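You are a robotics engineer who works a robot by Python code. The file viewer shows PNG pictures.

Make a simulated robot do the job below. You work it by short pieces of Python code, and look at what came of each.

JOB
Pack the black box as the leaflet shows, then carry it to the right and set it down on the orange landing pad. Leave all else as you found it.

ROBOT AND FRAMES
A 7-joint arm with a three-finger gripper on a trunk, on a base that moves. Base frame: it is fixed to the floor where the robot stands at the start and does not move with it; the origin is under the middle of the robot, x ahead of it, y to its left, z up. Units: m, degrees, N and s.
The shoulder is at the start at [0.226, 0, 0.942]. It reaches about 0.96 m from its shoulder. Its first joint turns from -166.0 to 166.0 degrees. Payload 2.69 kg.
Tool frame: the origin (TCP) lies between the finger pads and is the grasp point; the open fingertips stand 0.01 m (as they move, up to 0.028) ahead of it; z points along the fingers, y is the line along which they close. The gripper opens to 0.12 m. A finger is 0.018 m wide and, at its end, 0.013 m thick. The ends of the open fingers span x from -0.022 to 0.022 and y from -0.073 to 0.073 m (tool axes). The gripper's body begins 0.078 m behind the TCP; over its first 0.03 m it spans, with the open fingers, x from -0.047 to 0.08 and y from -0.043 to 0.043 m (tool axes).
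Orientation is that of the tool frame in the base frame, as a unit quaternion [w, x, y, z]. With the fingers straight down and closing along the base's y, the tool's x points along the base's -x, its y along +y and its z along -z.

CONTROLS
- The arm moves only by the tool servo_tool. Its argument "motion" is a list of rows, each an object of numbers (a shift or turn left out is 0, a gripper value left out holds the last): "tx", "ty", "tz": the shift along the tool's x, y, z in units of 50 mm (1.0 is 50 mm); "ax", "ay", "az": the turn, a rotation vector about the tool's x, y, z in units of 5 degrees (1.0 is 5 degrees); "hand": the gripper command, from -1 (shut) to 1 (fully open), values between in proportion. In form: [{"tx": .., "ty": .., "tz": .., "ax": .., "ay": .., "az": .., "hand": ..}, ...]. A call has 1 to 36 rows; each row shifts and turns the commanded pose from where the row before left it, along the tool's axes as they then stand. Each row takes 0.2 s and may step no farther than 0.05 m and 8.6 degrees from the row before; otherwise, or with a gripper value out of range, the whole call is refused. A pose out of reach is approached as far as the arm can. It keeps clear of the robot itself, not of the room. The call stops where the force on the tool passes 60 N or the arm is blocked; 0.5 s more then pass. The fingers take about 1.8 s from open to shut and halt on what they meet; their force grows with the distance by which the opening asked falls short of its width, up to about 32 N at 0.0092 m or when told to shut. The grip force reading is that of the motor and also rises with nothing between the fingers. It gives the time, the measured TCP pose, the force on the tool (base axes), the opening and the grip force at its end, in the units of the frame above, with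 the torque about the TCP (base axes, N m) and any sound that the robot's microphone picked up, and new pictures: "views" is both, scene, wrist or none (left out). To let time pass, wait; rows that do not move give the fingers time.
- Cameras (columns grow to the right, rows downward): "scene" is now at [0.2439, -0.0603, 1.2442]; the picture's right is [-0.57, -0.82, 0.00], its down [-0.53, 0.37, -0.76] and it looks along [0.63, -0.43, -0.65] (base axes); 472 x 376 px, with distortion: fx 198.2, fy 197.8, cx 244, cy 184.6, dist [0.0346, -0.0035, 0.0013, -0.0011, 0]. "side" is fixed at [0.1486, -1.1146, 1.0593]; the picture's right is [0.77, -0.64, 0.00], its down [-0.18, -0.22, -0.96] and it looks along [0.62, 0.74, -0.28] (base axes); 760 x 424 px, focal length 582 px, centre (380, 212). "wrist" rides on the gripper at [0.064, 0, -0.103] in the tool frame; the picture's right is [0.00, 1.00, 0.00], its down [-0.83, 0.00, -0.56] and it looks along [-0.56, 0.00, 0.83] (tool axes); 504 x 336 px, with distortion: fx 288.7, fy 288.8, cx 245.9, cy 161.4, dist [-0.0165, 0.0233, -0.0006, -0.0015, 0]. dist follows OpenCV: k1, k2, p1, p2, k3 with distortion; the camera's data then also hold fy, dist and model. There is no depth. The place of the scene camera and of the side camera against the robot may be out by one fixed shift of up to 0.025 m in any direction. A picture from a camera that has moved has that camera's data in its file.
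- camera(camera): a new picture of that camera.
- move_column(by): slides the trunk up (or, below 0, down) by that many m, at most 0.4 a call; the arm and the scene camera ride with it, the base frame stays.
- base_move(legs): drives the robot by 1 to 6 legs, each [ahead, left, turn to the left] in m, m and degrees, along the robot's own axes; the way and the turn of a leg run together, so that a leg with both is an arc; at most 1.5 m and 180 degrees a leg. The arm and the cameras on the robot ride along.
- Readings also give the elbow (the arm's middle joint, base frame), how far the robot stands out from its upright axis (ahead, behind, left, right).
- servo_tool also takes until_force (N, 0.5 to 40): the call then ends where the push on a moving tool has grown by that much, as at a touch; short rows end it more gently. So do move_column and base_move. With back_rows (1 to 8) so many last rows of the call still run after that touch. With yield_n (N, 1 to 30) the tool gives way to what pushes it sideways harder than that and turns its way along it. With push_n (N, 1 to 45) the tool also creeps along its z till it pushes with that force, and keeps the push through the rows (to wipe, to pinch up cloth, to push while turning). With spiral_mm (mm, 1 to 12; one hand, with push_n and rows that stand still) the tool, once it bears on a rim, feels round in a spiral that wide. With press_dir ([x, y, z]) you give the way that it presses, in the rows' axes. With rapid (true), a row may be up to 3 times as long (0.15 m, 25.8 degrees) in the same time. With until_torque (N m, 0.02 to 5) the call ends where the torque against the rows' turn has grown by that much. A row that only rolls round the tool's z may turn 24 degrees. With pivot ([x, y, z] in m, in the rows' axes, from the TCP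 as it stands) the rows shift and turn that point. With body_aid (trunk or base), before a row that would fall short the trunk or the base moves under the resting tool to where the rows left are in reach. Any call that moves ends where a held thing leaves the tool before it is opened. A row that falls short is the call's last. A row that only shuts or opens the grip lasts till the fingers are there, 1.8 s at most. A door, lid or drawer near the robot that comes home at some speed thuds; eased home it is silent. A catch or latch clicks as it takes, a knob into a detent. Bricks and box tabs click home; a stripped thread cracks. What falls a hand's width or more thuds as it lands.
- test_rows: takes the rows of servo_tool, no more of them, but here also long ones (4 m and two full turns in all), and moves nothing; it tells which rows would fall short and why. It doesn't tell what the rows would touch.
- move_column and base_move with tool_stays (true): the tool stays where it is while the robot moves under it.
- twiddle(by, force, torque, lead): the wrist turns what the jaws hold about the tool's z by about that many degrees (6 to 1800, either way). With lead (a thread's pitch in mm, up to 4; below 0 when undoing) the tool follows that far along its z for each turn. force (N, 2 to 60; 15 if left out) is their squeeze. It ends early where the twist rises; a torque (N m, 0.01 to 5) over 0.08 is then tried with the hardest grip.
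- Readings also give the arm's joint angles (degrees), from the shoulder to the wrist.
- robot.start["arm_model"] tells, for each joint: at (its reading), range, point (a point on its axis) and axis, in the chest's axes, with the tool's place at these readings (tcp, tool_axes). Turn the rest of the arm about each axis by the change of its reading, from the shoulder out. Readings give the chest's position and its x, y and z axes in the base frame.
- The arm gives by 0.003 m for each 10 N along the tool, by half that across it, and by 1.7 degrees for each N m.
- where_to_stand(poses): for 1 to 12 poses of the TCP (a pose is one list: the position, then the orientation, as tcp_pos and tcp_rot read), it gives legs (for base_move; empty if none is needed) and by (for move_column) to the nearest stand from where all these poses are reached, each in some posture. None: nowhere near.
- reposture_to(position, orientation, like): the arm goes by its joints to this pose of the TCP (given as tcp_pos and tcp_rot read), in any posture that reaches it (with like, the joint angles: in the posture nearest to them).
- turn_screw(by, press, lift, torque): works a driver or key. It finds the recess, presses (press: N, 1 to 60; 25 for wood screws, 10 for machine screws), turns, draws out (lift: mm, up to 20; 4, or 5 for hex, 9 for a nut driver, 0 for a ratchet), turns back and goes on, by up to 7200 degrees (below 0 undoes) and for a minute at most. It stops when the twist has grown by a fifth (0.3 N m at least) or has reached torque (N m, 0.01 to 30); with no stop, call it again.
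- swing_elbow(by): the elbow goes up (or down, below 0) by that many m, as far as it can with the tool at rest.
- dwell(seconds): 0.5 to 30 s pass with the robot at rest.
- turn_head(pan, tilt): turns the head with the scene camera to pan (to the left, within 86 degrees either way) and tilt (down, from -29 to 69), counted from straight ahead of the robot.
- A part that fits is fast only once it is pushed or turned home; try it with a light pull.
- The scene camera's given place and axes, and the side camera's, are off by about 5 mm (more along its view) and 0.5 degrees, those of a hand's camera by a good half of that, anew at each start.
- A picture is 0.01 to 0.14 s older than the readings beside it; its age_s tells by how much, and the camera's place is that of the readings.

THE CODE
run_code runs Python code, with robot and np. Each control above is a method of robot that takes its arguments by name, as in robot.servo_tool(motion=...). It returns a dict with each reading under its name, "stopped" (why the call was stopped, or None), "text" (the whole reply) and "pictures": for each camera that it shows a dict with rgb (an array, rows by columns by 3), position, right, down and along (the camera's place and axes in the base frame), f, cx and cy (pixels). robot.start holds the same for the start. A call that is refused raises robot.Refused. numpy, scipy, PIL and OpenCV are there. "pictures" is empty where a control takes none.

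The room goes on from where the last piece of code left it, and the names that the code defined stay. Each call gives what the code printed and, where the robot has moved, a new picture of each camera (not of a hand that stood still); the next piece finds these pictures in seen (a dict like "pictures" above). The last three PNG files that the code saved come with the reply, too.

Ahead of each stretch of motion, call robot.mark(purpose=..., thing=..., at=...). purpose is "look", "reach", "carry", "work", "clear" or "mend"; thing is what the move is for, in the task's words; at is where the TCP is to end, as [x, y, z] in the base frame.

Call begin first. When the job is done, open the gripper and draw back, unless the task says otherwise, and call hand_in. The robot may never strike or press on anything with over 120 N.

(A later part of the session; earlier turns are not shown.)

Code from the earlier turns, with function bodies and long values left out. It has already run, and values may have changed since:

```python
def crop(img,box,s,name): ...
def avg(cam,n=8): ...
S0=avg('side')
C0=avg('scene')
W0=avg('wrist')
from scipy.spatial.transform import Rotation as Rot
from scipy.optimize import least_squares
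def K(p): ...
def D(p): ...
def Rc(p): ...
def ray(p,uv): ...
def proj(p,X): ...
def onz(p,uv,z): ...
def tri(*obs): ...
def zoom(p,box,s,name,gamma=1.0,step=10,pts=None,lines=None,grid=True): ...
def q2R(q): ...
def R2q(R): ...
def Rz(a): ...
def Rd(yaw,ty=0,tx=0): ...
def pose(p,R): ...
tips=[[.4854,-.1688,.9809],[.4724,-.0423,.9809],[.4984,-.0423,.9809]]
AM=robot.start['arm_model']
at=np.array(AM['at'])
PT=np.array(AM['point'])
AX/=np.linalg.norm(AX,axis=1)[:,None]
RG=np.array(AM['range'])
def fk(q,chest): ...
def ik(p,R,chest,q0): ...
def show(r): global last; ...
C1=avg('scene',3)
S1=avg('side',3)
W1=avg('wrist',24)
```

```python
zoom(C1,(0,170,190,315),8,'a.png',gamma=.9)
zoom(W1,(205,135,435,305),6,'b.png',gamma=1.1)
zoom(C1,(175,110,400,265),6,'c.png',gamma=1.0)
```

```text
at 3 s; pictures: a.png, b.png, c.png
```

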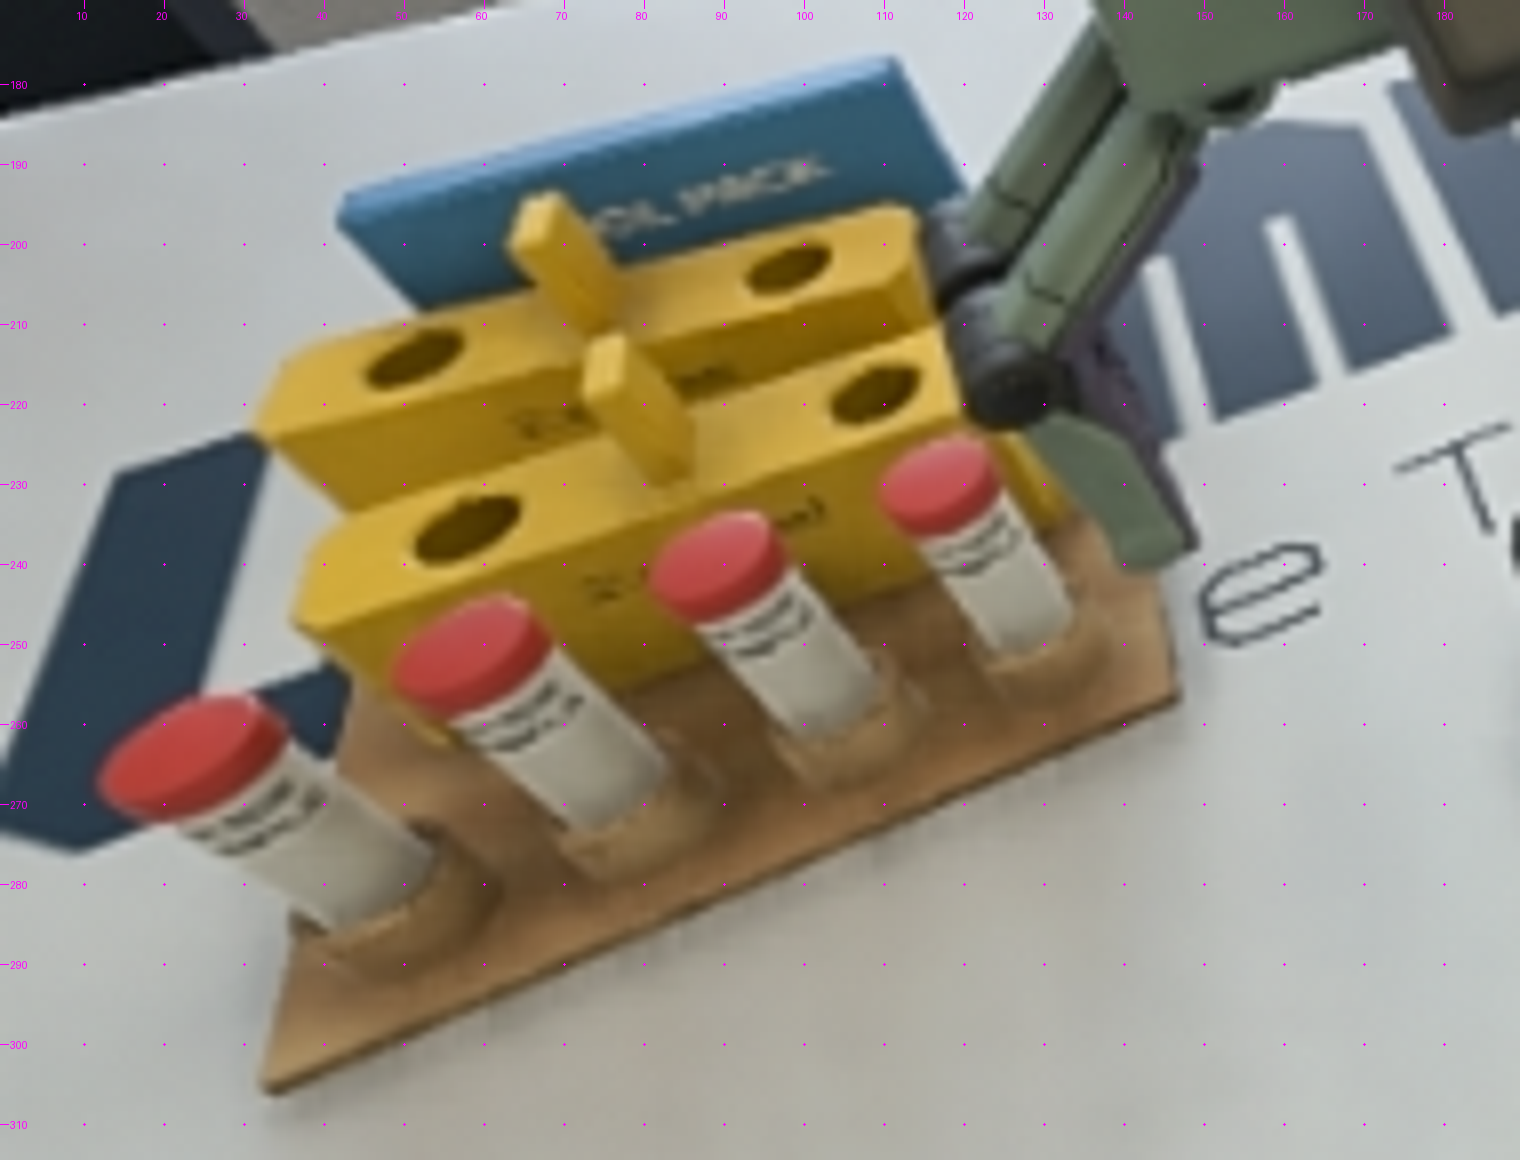

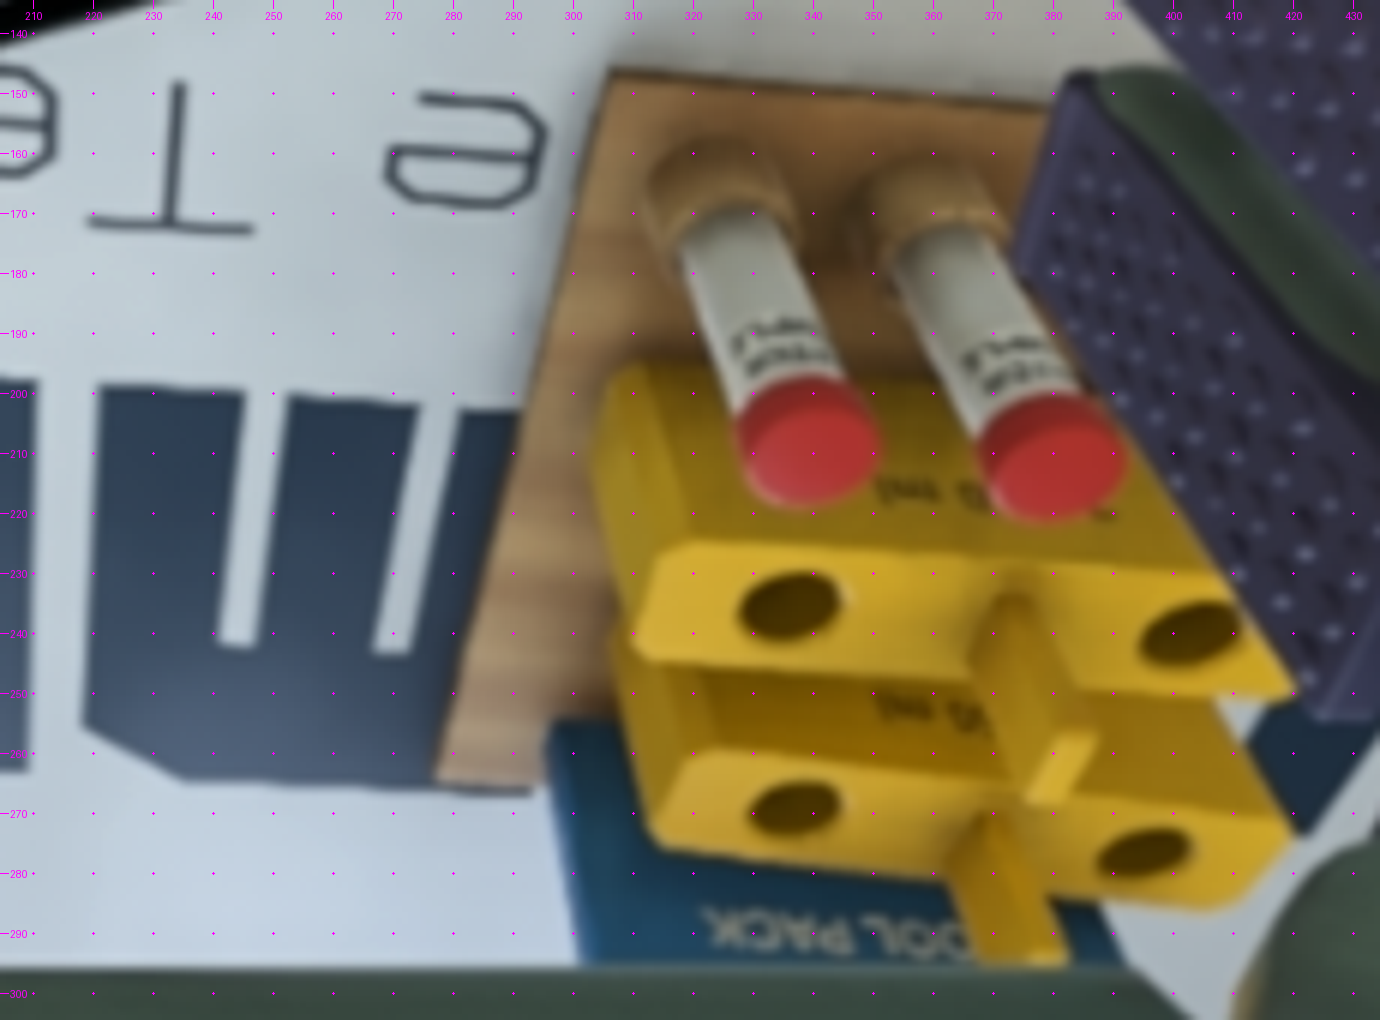

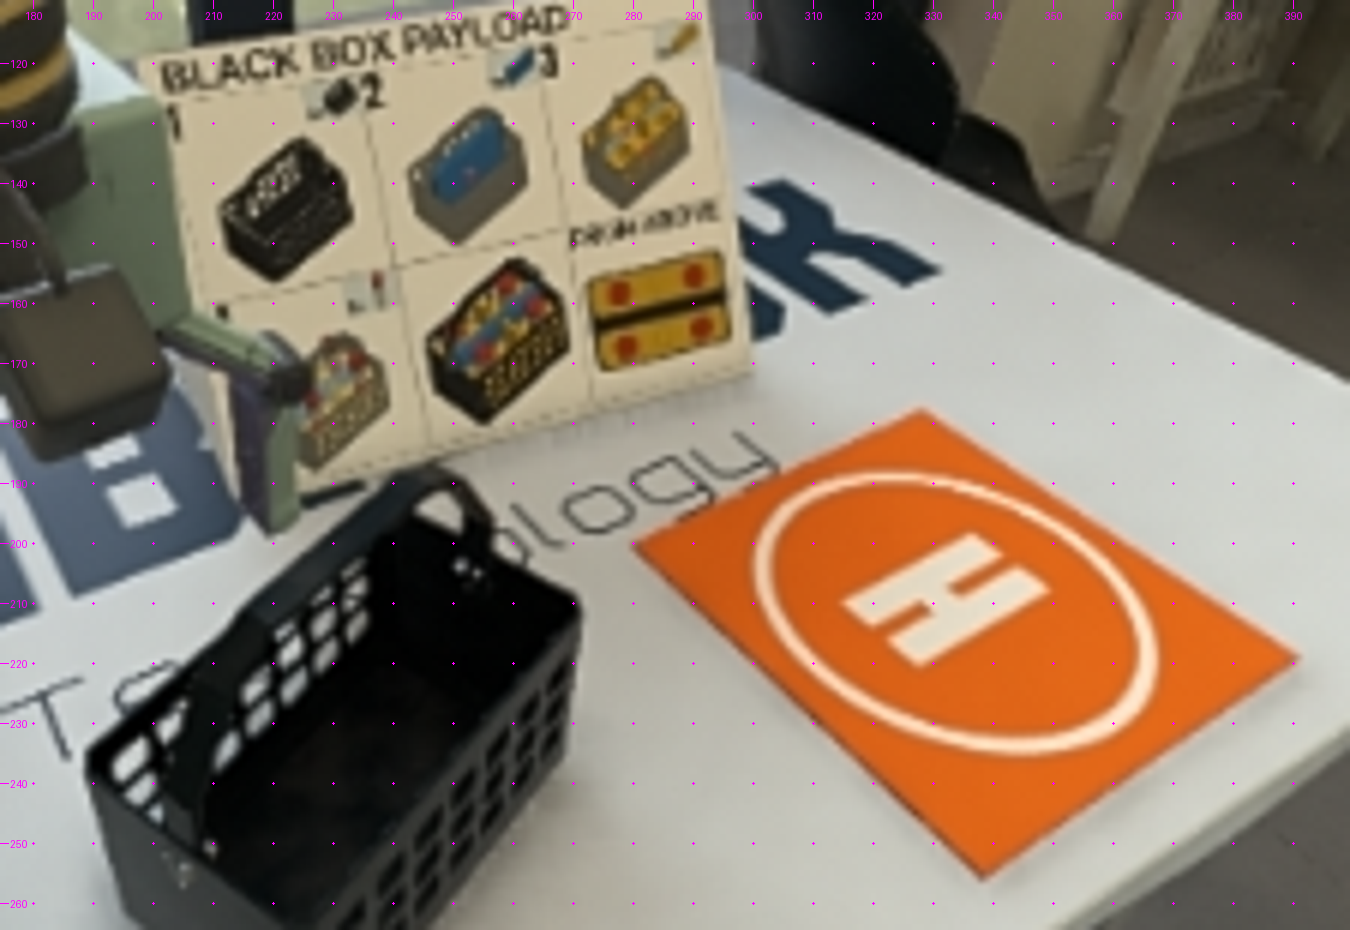

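```python
PAR={}; PRI={}; VIEWS={}; OBS=[]; FN={}
def par(n,v,s=None,mu=None):
    if n not in PAR: PAR[n]=np.atleast_1d(np.array(v,float))
    if s is not None: PRI[n]=(np.atleast_1d(np.array(v if mu is None else mu,float)),np.atleast_1d(np.array(s,float)))
dg=np.pi/180
par('cam_wrist',[0]*6,[.003,.003,.004,.3*dg,.3*dg,.3*dg])
for c in ('scene','side'):
    par('cam_'+c,[0]*6,[.004,.004,.008,.5*dg,.5*dg,.5*dg]); par('sh_'+c,[0]*3,[.015]*3)
def view(n,p,t):
    VIEWS[n]=(p,t); par('v_'+n,[0]*6,[.0007]*3+[.08*dg]*3)
def corr(p,t,P=None,extra=None):
    P=P or PAR; R=Rc(p); d=P['cam_'+t]+(0 if extra is None else extra)
    q=dict(p); q['position']=np.array(p['position'])+R.T@d[:3]+(P['sh_'+t] if t!='wrist' else 0)
    R2=Rot.from_rotvec(d[3:]).as_matrix()@R
    q['right'],q['down'],q['along']=R2; return q
def V(n,P=None):
    P=P or PAR; p,t=VIEWS[n]; return corr(p,t,P,P['v_'+n])
def pt(n,fn=None,init=None,**obs):
    if fn is not None: FN[n]=fn
    elif n not in FN:
        if init is None: init=tri(*[(V(v),o[:2]) for v,o in obs.items()])[0]
        par(n,init,[.2]*3); FN[n]=lambda P,n=n:P[n]
    for v,o in obs.items():
        OBS[:]=[x for x in OBS if not (x[0]==n and x[1]==v)]
        if o is not None: OBS.append((n,v,np.array(o[:2],float),o[2] if len(o)>2 else .5))
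def solve(verbose=True,thr=1.2):
    names=list(PAR); sz=np.cumsum([0]+[len(PAR[n]) for n in names])
    un=lambda x:{n:x[sz[i]:sz[i+1]] for i,n in enumerate(names)}
    byv={}
    for o in OBS: byv.setdefault(o[1],[]).append(o)
    def f(x,rep=False):
        P=un(x); X={n:FN[n](P) for n in set(o[0] for o in OBS)}; out=[]
        for v,os_ in byv.items():
            e=proj(V(v,P),[X[o[0]] for o in os_])-np.array([o[2] for o in os_])
            out.append((e/np.array([o[3] for o in os_])[:,None]).ravel())
            if rep:
                print(v,'rms',np.sqrt((e**2).mean()).round(2),[(o[0],list(ee.round(1))) for o,ee in zip(os_,e) if np.abs(ee).max()>thr])
        for n,(m,s) in PRI.items(): out.append((P[n]-m)/s)
        return np.concatenate(out)
    s=least_squares(f,np.concatenate([PAR[n] for n in names]),loss='soft_l1',f_scale=2,x_scale='jac',max_nfev=30)
    for n,v in un(s.x).items(): PAR[n]=v.copy()
    global SD
    SD=un(np.sqrt(np.diag(np.linalg.pinv(s.jac.T@s.jac))))
    if verbose: f(s.x,True)
def frame(c,u,v,z):  # c=(x,y,yaw) ; u along length (to the left), v across (away)
    s,co=np.sin(c[2]),np.cos(c[2]); return np.array([c[0]+v*co-u*s,c[1]+v*s+u*co,z])
par('box',[.73,-.28,18*dg],[.1,.1,.3]); par('bdim',[.108,.068,.01,.875],[.05]*4); par('zt',[.75],[.05])
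def rim(su,sv,long):
    def f(P):
        a,b,c,z=P['bdim']; return frame(P['box'],su*(a-c*long),sv*(b-c*(1-long)),z)
    return f
def ontable(n,dz=0,**obs):
    if n not in FN:
        v=list(obs)[0]; par(n,onz(V(v),obs[v][:2],.755)[:2],[.2]*2)
    pt(n,lambda P:np.r_[P[n],P['zt'][0]+dz],**obs)
for n,p,t in [('W0',W0,'wrist'),('W1',W1,'wrist'),('C0',C0,'scene'),('C1',C1,'scene'),('S',S0,'side')]: view(n,p,t)
pt('NLl',rim(1,-1,1),W1=(190.5,17.7),W0=(145.3,225.3),S=(266,138.3,1),C1=(227,263,1),C0=(207,182.8,1))
pt('NLe',rim(1,-1,0),W1=(201.7,24.3),W0=(156,228),C1=(222,263.5,1),C0=(202.5,183,1))
pt('FLe',rim(1,1,0),W1=(239,125),W0=(198,286,1),C1=(189,238.5))
pt('FLl',rim(1,1,1),W1=(235,132.7),W0=(194.5,290,1),C1=(189,234.8))
pt('NRl',rim(-1,-1,1),W1=(18.7,81),C1=(271.2,212,1),S=(361,149.8,1))
pt('NRe',rim(-1,-1,0),W1=(18.2,90.7),C1=(270.3,208.8,1),S=(368.7,149.6))
pt('FRe',rim(-1,1,0),S=(404,139.8))
ontable('Tb',W0=(205.5,258.8),W1=(234.5,148),C1=(186,236))
ontable('Tl',W0=(218.7,276),W1=(246.8,172.7),C1=(173.7,228.2))
ontable('Tr',W1=(219,171.3),C1=(188.3,222.7))
ontable('Tj',W0=(205.5,275.6),W1=(232.5,172),C1=(181,225.4))
ontable('ee',W0=(242.8,260.3),W1=(274.3,150.7),C1=(164.5,245.7))
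ontable('m1',W1=(221,198.6),C1=(181,211))
ontable('m2',W1=(245.3,199.6),C1=(168,216.2))
ontable('m3',W1=(252.4,200.2),C1=(164.3,217.4))
ontable('m4',W1=(274.5,201.8),C1=(151.5,222.3))
ontable('b1',W1=(210.7,197.8),C1=(186.7,209))
ontable('padFL',.003,C0=(261.6,157),S=(473.5,231.5),C1=(279.7,200.3),W1=(5,120.5,1))
ontable('padFR',.003,C0=(307.6,141.2),S=(642.3,291.5),C1=(328,177.3))
ontable('padNR',.003,C0=(358.3,169.3),S=(476,366),C1=(391.2,218.7))
ontable('padNL',.003,C0=(308,193),S=(318.7,272),C1=(338.3,256))
pt('brdNR',W0=(272.3,259.5),W1=(306,147.3),C1=(147,256))
pt('brdNL',W0=(407.5,267.5),C0=(44.3,222.5),C1=(32,304.7))
pt('brdFR',W1=(277,264.7),S=(430,157.3,1))
pt('cap1',C0=(36.3,181.7,1),S=(286,109,1),C1=(22.5,263.3,1))
pt('cap2',C0=(65,174.7,1),S=(298.5,111.3,1),C1=(57.3,250,1))
pt('cap3',C0=(91,168.7,1),S=(310.5,114,1),C1=(88.7,239.3,1),W1=(380.6,212.5))
pt('cap4',C0=(114.7,163.2,1),S=(323.3,116.9,1),C1=(116.5,229,1),W1=(340,210.2))
par('iA',[.99,.05,-4*dg],[.1,.1,.3]); par('iB',[1.08,.07,-6*dg],[.1,.1,.3]); par('idim',[.058,.85,.895],[.05]*3)
for k in 'AB':
    FN['h'+k+'L']=lambda P,k=k:frame(P['i'+k],P['idim'][0],0,P['idim'][1])
    FN['h'+k+'R']=lambda P,k=k:frame(P['i'+k],-P['idim'][0],0,P['idim'][1])
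    FN['tab'+k]=lambda P,k=k:frame(P['i'+k],0,0,P['idim'][2])
pt('hAR',W1=(336.1,235.5),C1=(108.8,218.8),C0=(108,160.4),S=(350.3,126.3,1))
pt('hAL',W1=(403,240),C1=(58,235.7),C0=(64,170.3))
pt('hBR',W1=(337,269),C1=(98,203),C0=(98.5,150.3))
pt('hBL',W1=(395.2,276.6),C1=(51.3,214.5),C0=(57.8,157.2),S=(353.3,116.8,1))
pt('tabA',W1=(381.5,262.5),C1=(75,215.3),C0=(78.8,151.7),S=(337,102.8))
pt('tabB',C1=(66.3,197),C0=(71,141.3),S=(363.5,99.8,1))
par('pk',[1.14,.06,-4*dg],[.1,.1,.3]); par('pdim',[.095,.009,.88],[.05,.01,.05])
def pk(su,sv): return lambda P:frame(P['pk'],su*P['pdim'][0],sv*P['pdim'][1],P['pdim'][2])
pt('pNR',pk(-1,-1),C0=(110.3,131.3,1),C1=(112,179,1),S=(407,108.8))
pt('pFR',pk(-1,1),C1=(111,176.2,1),S=(413.3,108))
pt('pNL',pk(1,-1),C0=(49,142.5,1),C1=(41,197,1))
pt('pFL',pk(1,1),C1=(42.5,193.7,1))
pt('thumb',lambda P:np.array(tips[0]),S=(155.5,78.5,1),C0=(221,198,2))
pt('f1',lambda P:np.array(tips[1]),S=(120.5,75.5,1))
pt('f2',lambda P:np.array(tips[2]),S=(136,74.5,1))
import time; t=time.time(); solve(); print(time.time()-t)
def rep(*ns):
    for n in ns: print(n,PAR[n],'+-',SD[n])
rep('cam_wrist','cam_scene','sh_scene','cam_side','sh_side','zt','box','bdim','iA','iB','idim','pk','pdim','cap1','cap2','cap3','cap4','brdNR','brdNL','brdFR')
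```

```text
W1 rms 0.17 []
W0 rms 0.24 []
S rms 0.28 []
C1 rms 0.2 []
C0 rms 0.41 [('thumb', [np.float64(0.1), np.float64(-2.2)])]
0.9828009605407715
cam_wrist [-0.0015  0.0007  0.0015  0.003  -0.0005 -0.0028] +- [0.0024 0.0017 0.002  0.0028 0.0036 0.0031]
cam_scene [-0.0005  0.0008  0.0026 -0.0022 -0.0027  0.0003] +- [0.0039 0.0039 0.0073 0.0032 0.0037 0.0027]
sh_scene [ 0.0036  0.0055 -0.0162] +- [0.0058 0.0053 0.0061]
cam_side [ 0.0002  0.0009  0.0029  0.0025 -0.001   0.0048] +- [0.0039 0.0039 0.0074 0.0031 0.004  0.0029]
sh_side [ 0.0065  0.0027 -0.0166] +- [0.0065 0.0081 0.0053]
zt [0.7531] +- [0.0022]
box [ 0.7455 -0.2842  0.317 ] +- [0.0021 0.0027 0.0037]
bdim [0.1072 0.0646 0.0082 0.8759] +- [0.0006 0.0004 0.0003 0.0016]
iA [ 0.9963  0.0568 -0.0959] +- [0.0033 0.0034 0.0123]
iB [ 1.0941  0.0742 -0.1956] +- [0.004  0.0036 0.0138]
idim [0.0596 0.8439 0.8938] +- [0.0005 0.0022 0.002 ]
pk [ 1.1563  0.0473 -0.1074] +- [0.0048 0.0039 0.0239]
pdim [0.0921 0.0095 0.8796] +- [0.0013 0.001  0.0024]
cap1 [0.9171 0.1617 0.8755] +- [0.0042 0.0041 0.0029]
cap2 [0.9148 0.1013 0.8751] +- [0.004  0.0038 0.0028]
cap3 [0.9074 0.0395 0.8745] +- [0.0034 0.0034 0.0027]
cap4 [ 0.9024 -0.0209  0.8748] +- [0.0032 0.0031 0.0026]
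brdNR [ 0.867  -0.054   0.7586] +- [0.0033 0.0029 0.0032]
brdNL [0.8956 0.2046 0.756 ] +- [0.0049 0.0042 0.0041]
brdFR [ 1.1835 -0.0829  0.7597] +- [0.0055 0.0037 0.0036]
at 3 s; pictures: none, as the robot has not moved
```

```python
par('hd',[.01,.047,.96,.076,.945,.1,.90],[.05]*7)
def hp(i,su,sv): return lambda P:frame(P['box'],su*P['hd'][1+2*i],sv*P['hd'][0],P['hd'][2+2*i])
pt('h0Ln',hp(0,1,-1),W1=(149,123,1),S=(306.5,87.7,1),C1=(219.7,214.3,1))
pt('h0Lf',hp(0,1,1),W1=(157.5,139,1),C1=(214.8,211.2,1))
pt('h0Rn',hp(0,-1,-1),S=(355.7,89.8,1),C0=(225.5,129.7,1))
pt('h0Rf',hp(0,-1,1),S=(361.5,89.6,1),C0=(221.5,128,1))
pt('h1Ln',hp(1,1,-1),W1=(182,106.3,1),S=(295.7,95.7,1),C1=(212,226,1))
pt('h1Lf',hp(1,1,1),W1=(190,122.7,1))
pt('h1Rn',hp(1,-1,-1),S=(369,99.7,1))
pt('h1Rf',hp(1,-1,1),S=(374.7,99,1))
pt('h2Ln',hp(2,1,-1),W1=(213.3,80.5,1),S=(285.7,119.5,1),C1=(207,245.5,1))
pt('h2Lf',hp(2,1,1),W1=(220.3,97.5,1),C1=(201.7,242,1))
pt('h2Rn',hp(2,-1,-1),S=(382.8,128,1))
pt('h2Rf',hp(2,-1,1),S=(388,127,1))
solve(); rep('hd','box','bdim')
def loc(c,X):
    s,co=np.sin(c[2]),np.cos(c[2]); d=np.array(X)[:2]-c[:2]; return np.array([-d[0]*s+d[1]*co,d[0]*co+d[1]*s,X[2]])
w=V('W1');c=V('C1');zi=PAR['idim'][1]
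print('A',[loc(PAR['iA'],onz(w,uv,zi)) for uv in [(319,224.6),(313.7,227.5),(310,241.5),(312.3,244.3),(420.5,250),(418,251.3),(400,230)]])
print('A',[loc(PAR['iA'],onz(c,uv,zi)) for uv in [(36,246.7),(39,248.5),(38,238),(43,234),(116,210.5),(119.5,219.5),(118,222)]])
print('B',[loc(PAR['iB'],onz(w,uv,zi)) for uv in [(323,259),(318.3,261),(312.7,272.7),(314.5,276),(406,286.3),(410.5,285),(420,274),(419,271.5)]])
print('tab',[loc(PAR['iA'],onz(w,uv,PAR['idim'][2])) for uv in [(381,256.7),(387.5,257),(382,268.3),(375.3,268)]])
print('inner',[loc(PAR['box'],onz(w,uv,PAR['bdim'][3])) for uv in [(21.5,84),(21.5,90),(190,21.5),(160,33)]])
print('floor',[loc(PAR['box'],onz(w,uv,z)) for uv,z in [((74,65),.766),((107,118),.766),((81,62),.757),((120,122),.757)]])
print('rivet',loc(PAR['box'],tri((w,(211.7,74.5)),(c,(209.5,250.7)))[0]),loc(PAR['box'],tri((w,(68,133)),(c,(251,203.7)))[0]))
```

```text
W1 rms 0.27 []
W0 rms 0.26 []
S rms 0.3 []
C1 rms 0.23 []
C0 rms 0.4 [('thumb', [np.float64(-0.0), np.float64(-2.3)])]
hd [0.0084 0.0509 0.9612 0.0781 0.9463 0.1033 0.9025] +- [0.0004 0.0008 0.0015 0.0008 0.0015 0.0009 0.0016]
box [ 0.7449 -0.2842  0.3168] +- [0.002  0.0026 0.0037]
bdim [0.1072 0.0645 0.0082 0.8759] +- [0.0006 0.0004 0.0003 0.0015]
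A [array([-0.095 , -0.0232,  0.8439]), array([-0.1021, -0.0157,  0.8439]), array([-0.1005,  0.0187,  0.8439]), array([-0.0949,  0.0255,  0.8439]), array([0.1006, 0.0221, 0.8439]), array([0.0977, 0.0259, 0.8439]), array([ 0.0439, -0.0236,  0.8439])]
A [array([ 0.1021, -0.0142,  0.8439]), array([ 0.0947, -0.0245,  0.8439]), array([0.1029, 0.0165, 0.8439]), array([0.0941, 0.0261, 0.8439]), array([-0.0795,  0.0262,  0.8439]), array([-0.0863, -0.0186,  0.8439]), array([-0.0819, -0.0269,  0.8439])]
B [array([-0.0956, -0.023 ,  0.8439]), array([-0.1021, -0.0159,  0.8439]), array([-0.1007,  0.0194,  0.8439]), array([-0.0939,  0.0286,  0.8439]), array([0.0963, 0.0256, 0.8439]), array([0.1028, 0.0198, 0.8439]), array([ 0.1024, -0.0164,  0.8439]), array([ 0.0964, -0.0231,  0.8439])]
tab [array([-0.0055, -0.0137,  0.8937]), array([ 0.0048, -0.014 ,  0.8937]), array([0.0065, 0.014 , 0.8937]), array([-0.0045,  0.0142,  0.8937])]
inner [array([-0.0986, -0.061 ,  0.8759]), array([-0.1034, -0.0556,  0.8759]), array([ 0.0975, -0.0618,  0.8759]), array([ 0.0655, -0.0615,  0.8759])]
floor [array([-0.1035, -0.052 ,  0.766 ]), array([-0.1055,  0.0331,  0.766 ]), array([-0.0971, -0.0518,  0.757 ]), array([-0.0953,  0.0483,  0.757 ])]
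rivet [ 0.0965 -0.0058  0.8668] [-0.0961  0.0065  0.8677]
at 3 s; pictures: none, as the robot has not moved
```

```python
c0=V('C0'); tcp0=np.array(robot.start['tcp_pos']); Rt0=q2R(robot.start['tcp_rot'])
def ontool(p,uv,x,tcp,Rt):
    o,d=ray(p,uv); o=Rt.T@(o-tcp); d=Rt.T@d; return o+d*(x-o[0])/d[0]
for n,uv,x in [('th joint',(222.5,171.7),.01),('th joint out',(226.7,171.7),.01),('th prox out',(206,161),0),('th prox out2',(220,166.5),0),('th tip in',(219,198.7),.009),('th tip out',(224.7,196),.009),
  ('f joint',(126,218),.023),('f joint out',(119.7,219),.023),('f tip in',(149.3,237),.022),('f tip out',(140.5,240.5),.022),('f prox out',(142,184.5),.016),('f prox in',(149.3,190),.022),('f prox out2',(123,210),.016),('body',(142,184),.025),('body2',(206,160),.025)]:
    print(n,ontool(c0,uv,x,tcp0,Rt0))
w0=V('W0')
zoom(W0,(0,90,180,336),5,'a.png',gamma=.7); zoom(W0,(350,80,504,336),5,'b.png',gamma=.7)
print('leaflet',onz(V('W1'),(147,202),.753),tri((V('S'),(525.3,54.7)),(V('C1'),(197,119))))
ch=np.array([.1264+.3,-.055,1.027]); B=PAR['box']; byaw=B[2]/dg
for sg in (1,-1):
    q=at.copy()
    for p,R in [([.95,-.05,1.05],Rd(45)),([1.156,.047,.88],Rd(84)),([1.156,.047,1.04],Rd(84)),(frame(B,0,sg*.075,1.03),Rd(90+byaw,0,-sg*15)),(frame(B,0,sg*.033,.88),Rd(90+byaw,0,-sg*15)),(frame(B,0,sg*.01,.89),Rd(90+byaw,0,-sg*30))]:
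        q,e=ik(np.array(p),R,ch,q); print(sg,np.array(p),R[:,2],q.round(0),round(e,2),fk(q,ch)[2][3])
```

```text
th joint [ 0.01   -0.0684 -0.0489]
th joint out [ 0.01   -0.0759 -0.0458]
th prox out [ 0.     -0.0478 -0.0711]
th prox out2 [-0.     -0.0698 -0.0525]
th tip in [ 0.009  -0.0579  0.0054]
th tip out [ 0.009  -0.0692  0.0051]
f joint [ 0.023   0.0733 -0.0457]
f joint out [ 0.023   0.0793 -0.048 ]
f tip in [0.022  0.0607 0.0048]
f tip out [0.022  0.072  0.0037]
f prox out [ 0.016   0.043  -0.0798]
f prox in [ 0.022   0.0382 -0.0729]
f prox out2 [ 0.016   0.0727 -0.0534]
body [ 0.025   0.0429 -0.0868]
body2 [ 0.025  -0.0381 -0.0899]
leaflet [ 0.9957 -0.3502  0.753 ] (array([ 1.1406, -0.3802,  1.0141]), [array([ 0. , -0.1]), array([-0.,  0.])])
1 [ 0.95 -0.05  1.05] [ 0.  0. -1.] [-55. 105.  62. 105.  67. 112.  77.] 0.0 [0.7472 0.2098 1.1364]
1 [1.156 0.047 0.88 ] [ 0.  0. -1.] [-42.  95.  83.  65.  89.  99.  72.] 0.0 [0.8163 0.1587 1.0611]
1 [1.156 0.047 1.04 ] [ 0.  0. -1.] [-35. 108.  78.  49.  84. 111.  79.] 0.0 [0.825  0.1118 1.1447]
1 [ 0.8161 -0.2609  1.03  ] [-0.2459 -0.0806 -0.9659] [-39. 124.  74. 113.  38.  88.  -6.] 0.0 [0.774  0.1051 1.2366]
1 [ 0.7762 -0.274   0.88  ] [-0.2459 -0.0806 -0.9659] [-34. 118.  89. 129.  52.  69. -15.] 0.0 [0.8096 0.0953 1.1945]
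1 [ 0.7544 -0.2811  0.89  ] [-0.4751 -0.1558 -0.866 ] [-35. 109.  89. 125.  43.  73. -10.] 0.0 [0.8244 0.1108 1.1476]
-1 [ 0.95 -0.05  1.05] [ 0.  0. -1.] [-55. 105.  62. 105.  67. 112.  77.] 0.0 [0.7472 0.2098 1.1364]
-1 [1.156 0.047 0.88 ] [ 0.  0. -1.] [-42.  95.  83.  65.  89.  99.  72.] 0.0 [0.8163 0.1587 1.0611]
-1 [1.156 0.047 1.04 ] [ 0.  0. -1.] [-35. 108.  78.  49.  84. 111.  79.] 0.0 [0.825  0.1118 1.1447]
-1 [ 0.6736 -0.3076  1.03  ] [ 0.2459  0.0806 -0.9659] [-12. 124.  59. 130.  54. 101. -55.] 0.0 [ 0.8145 -0.0247  1.2436]
-1 [ 0.7135 -0.2945  0.88  ] [ 0.2459  0.0806 -0.9659] [-13. 115.  81. 142.  76.  89. -58.] 0.0 [ 0.8512 -0.0185  1.182 ]
-1 [ 0.7354 -0.2873  0.89  ] [ 0.4751  0.1558 -0.866 ] [ -6. 122.  86. 143.  80.  94. -64.] 0.0 [ 0.8328 -0.0569  1.2193]
at 3 s; pictures: a.png, b.png
```

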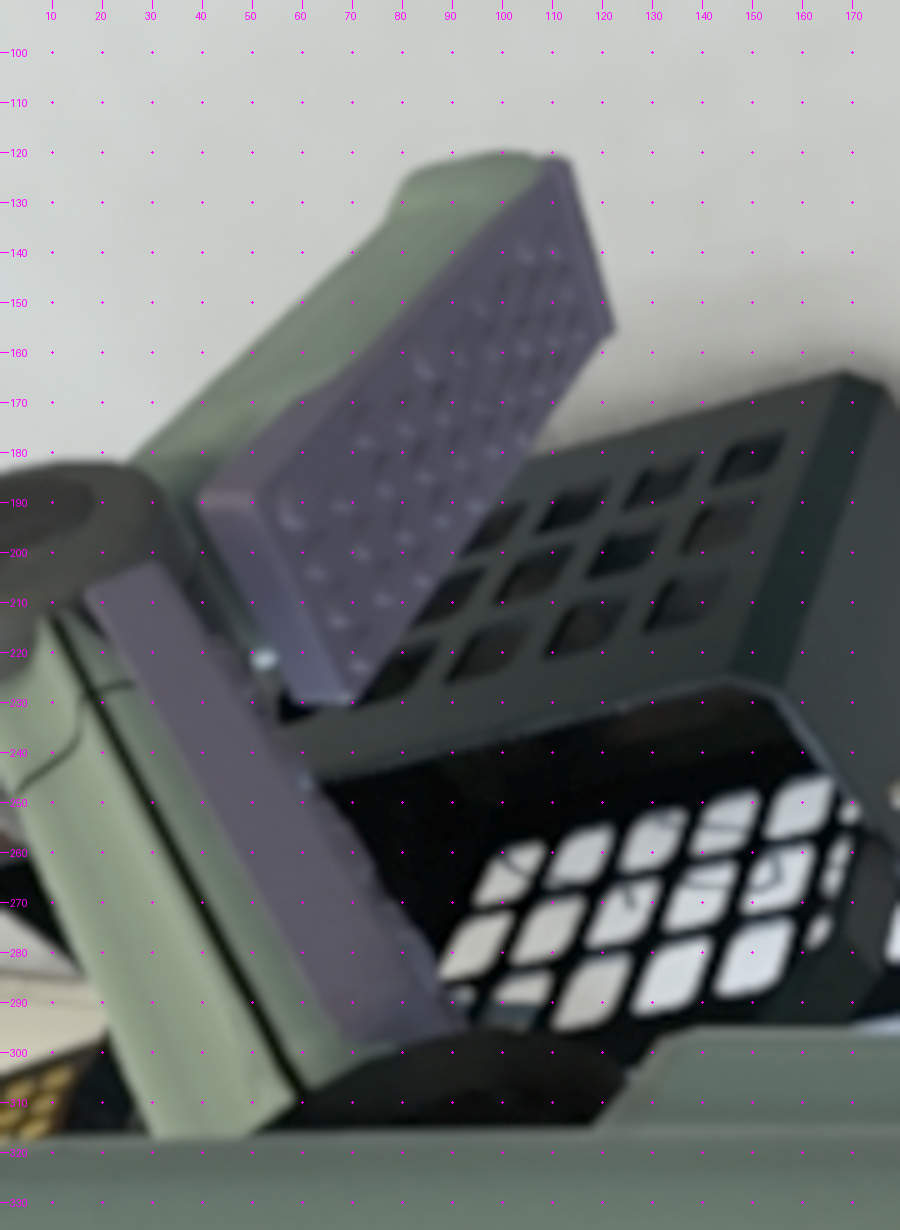

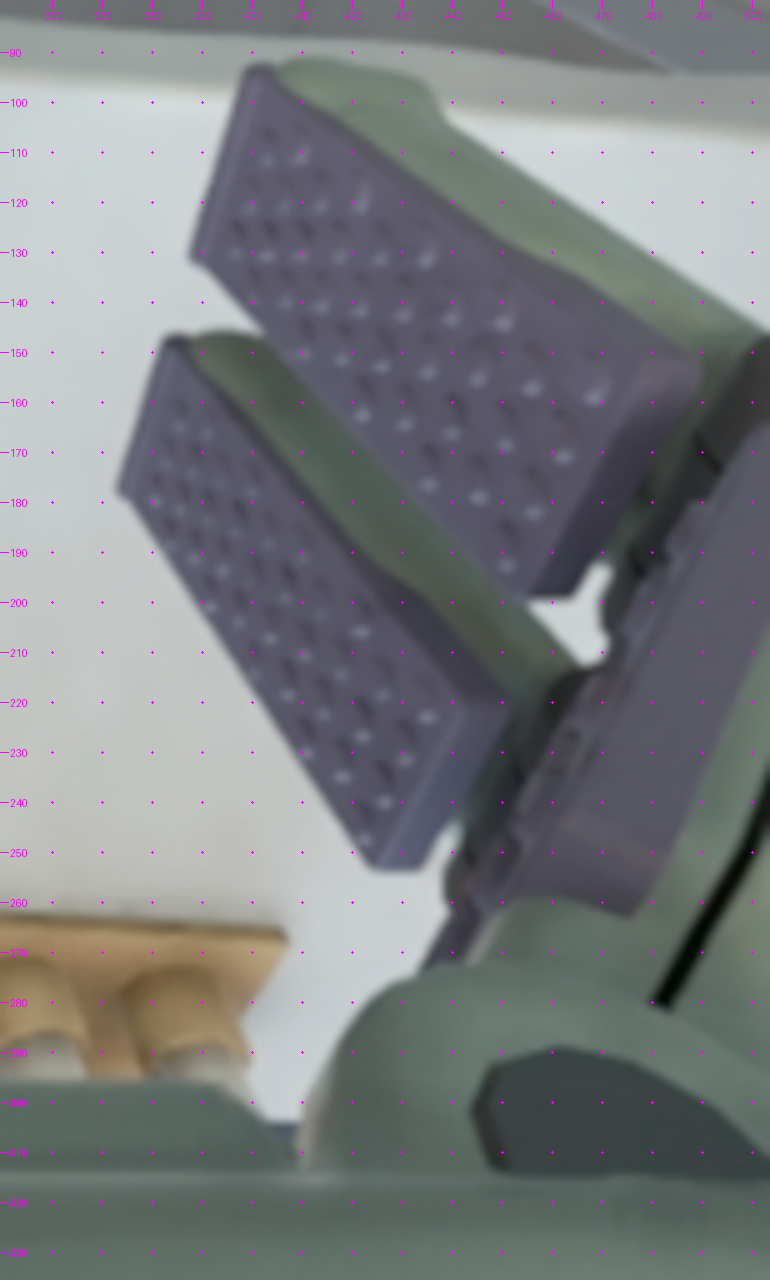

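```python
from scipy.interpolate import PchipInterpolator
def cur(r=None):
    r=r or last; return np.array(r['tcp_pos']),q2R(r['tcp_rot'])
def g2h(g): return float(np.clip(g/.06-1,-1,1))
def torows(poses,start):
    p,R=start; rows=[]
    for P_,R_,h in poses:
        t=R.T@(P_-p)/.05; a=Rot.from_matrix(R.T@R_).as_rotvec(degrees=True)/5
        row=dict(tx=t[0],ty=t[1],tz=t[2],ax=a[0],ay=a[1],az=a[2]); row={k:float(round(v,5)) for k,v in row.items()}
        if h is not None: row['hand']=h
        rows.append(row); p,R=P_,R_
    return rows
def path(wps,start=None,v=.036,w=6.5,gap=None,gspan=(0,1)):
    """smooth path through waypoints (p,R); v,w = top step per row"""
    start=start or cur(); W=[start]+[(np.array(p,float),R) for p,R in wps]
    s=[0]
    for a,b in zip(W,W[1:]): s.append(s[-1]+max(np.linalg.norm(b[0]-a[0])/v,Rot.from_matrix(a[1].T@b[1]).magnitude()/dg/w,1e-3))
    Rm=W[len(W)//2][1]
    f=PchipInterpolator(s,[np.r_[p,Rot.from_matrix(Rm.T@R).as_rotvec()] for p,R in W])
    ss=np.linspace(0,s[-1],400); X=f(ss); dX=np.diff(X,axis=0)
    L=np.r_[0,np.cumsum(np.maximum(np.linalg.norm(dX[:,:3],axis=1)/v,np.linalg.norm(dX[:,3:],axis=1)/dg/w)+1e-9)]
    n=1
    while True:
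        sp=np.minimum(1,np.minimum(np.arange(n)+.7,np.arange(n)[::-1]+.6)/2.2)
        if sp.sum()>=L[-1]: break
        n+=1
    u=np.cumsum(sp)/sp.sum(); X=f(np.interp(u*L[-1],L,ss)); out=[]
    for i,x in enumerate(X):
        h=g2h(gap) if gap is not None and u[i]>=gspan[0] else None
        out.append((x[:3],Rm@Rot.from_rotvec(x[3:]).as_matrix(),h))
    return out
def run(poses,start=None,test=True,**kw):
    global CMD
    start=start or cur(); rows=torows(poses,start)
    if test:
        t=robot.test_rows(motion=rows); print(len(rows),'rows:',t['text'][:300])
        if test=='only': return t
    r=show(robot.servo_tool(motion=rows,**kw)); CMD=poses[-1][:2]
    p,R=cur(); print('err mm',((p-CMD[0])*1000).round(1),'deg',Rot.from_matrix(CMD[1].T@R).as_rotvec(degrees=True).round(2))
    return r
PK=PAR['pk'].copy(); pre=frame(PK,-.06,0,.965)
robot.mark(purpose='reach',thing='cool pack',at=pre.tolist())
show(robot.base_move(legs=[[0.11,0,0]]))
ps=path([([1.04,-.075,1.04],Rd(55)),(pre,Rd(90+PK[2]/dg))],gap=.055)
t=run(ps,test='only'); print(t.keys())
```

```text
{'stopped': None, 'time_s': 4.9, 'tcp_pos': [0.7842, -0.1575, 1.0749], 'tcp_rot': [0.0, 0.001, 1.0, 0.0], 'wrist_force': [0.1, -0.5, 0.1], 'torque': [0.02, 0.0, -0.01], 'finger_gap': 0.1196, 'grasp_force': 0.0, 'joint angles': [-44.9, 106.2, 46.7, 124.1, 49.3, 112.9, 85.7], 'chest position': [0.4229, -0.0552, 1.0274]}
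   robot x, y, heading: [0.2956, -0.0596, -0.1]
15 rows: every row is in reach
dict_keys(['stopped', 'text', 'every row is in reach', 'pictures'])
at 5 s; pictures: scene, wrist, side
```

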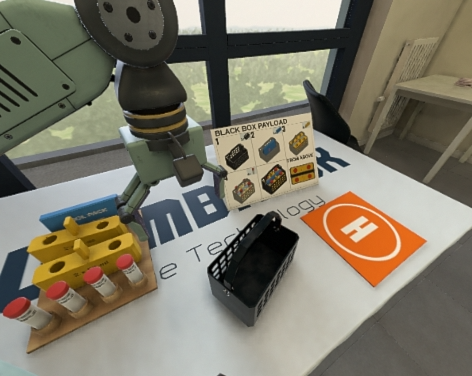

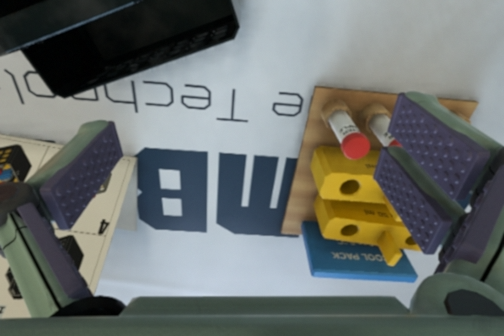

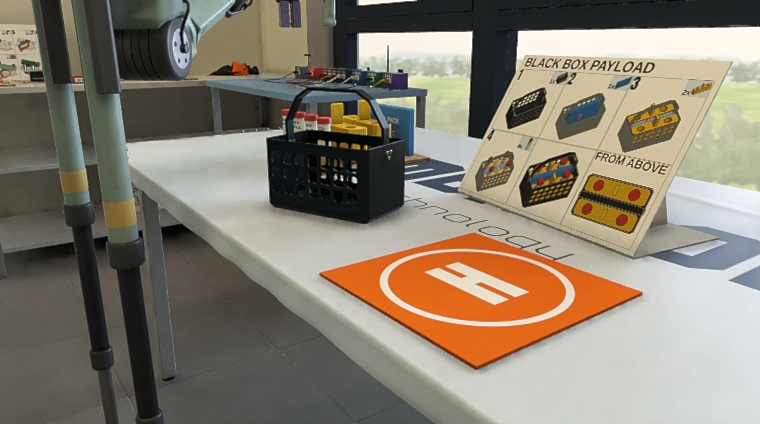

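```python
W2=avg('wrist',16);C2=avg('scene',3)
run(ps,test=False)
W3=avg('wrist',16);C3=avg('scene',3);S3=avg('side',3); T3=cur()
zoom(W3,(0,0,504,336),3,'a.png',step=20)
zoom(W2,(270,70,490,295),6,'b.png')
zoom(W2,(0,0,310,130),5,'c.png',gamma=.6)
```

```text
{'stopped': None, 'time_s': 8.5, 'tcp_pos': [1.1487, -0.0135, 0.9667], 'tcp_rot': [0.0, -0.668, 0.744, 0.0], 'wrist_force': [-0.1, -1.1, -0.2], 'torque': [-0.03, -0.01, 0.01], 'finger_gap': 0.0554, 'grasp_force': 0.1, 'joint angles': [-36.7, 107.0, 87.8, 63.1, 75.6, 99.5, 68.3], 'chest position': [0.4229, -0.0552, 1.0269]}
   joints allow a turn about the tool's z of: [100.0, -240.0]
   robot x, y, heading: [0.2961, -0.0596, -0.1]
err mm [ 0.1 -0.6  1.7] deg [ 0.    0.   -0.01]
at 9 s; pictures: scene, wrist, side, a.png, b.png, c.png
```

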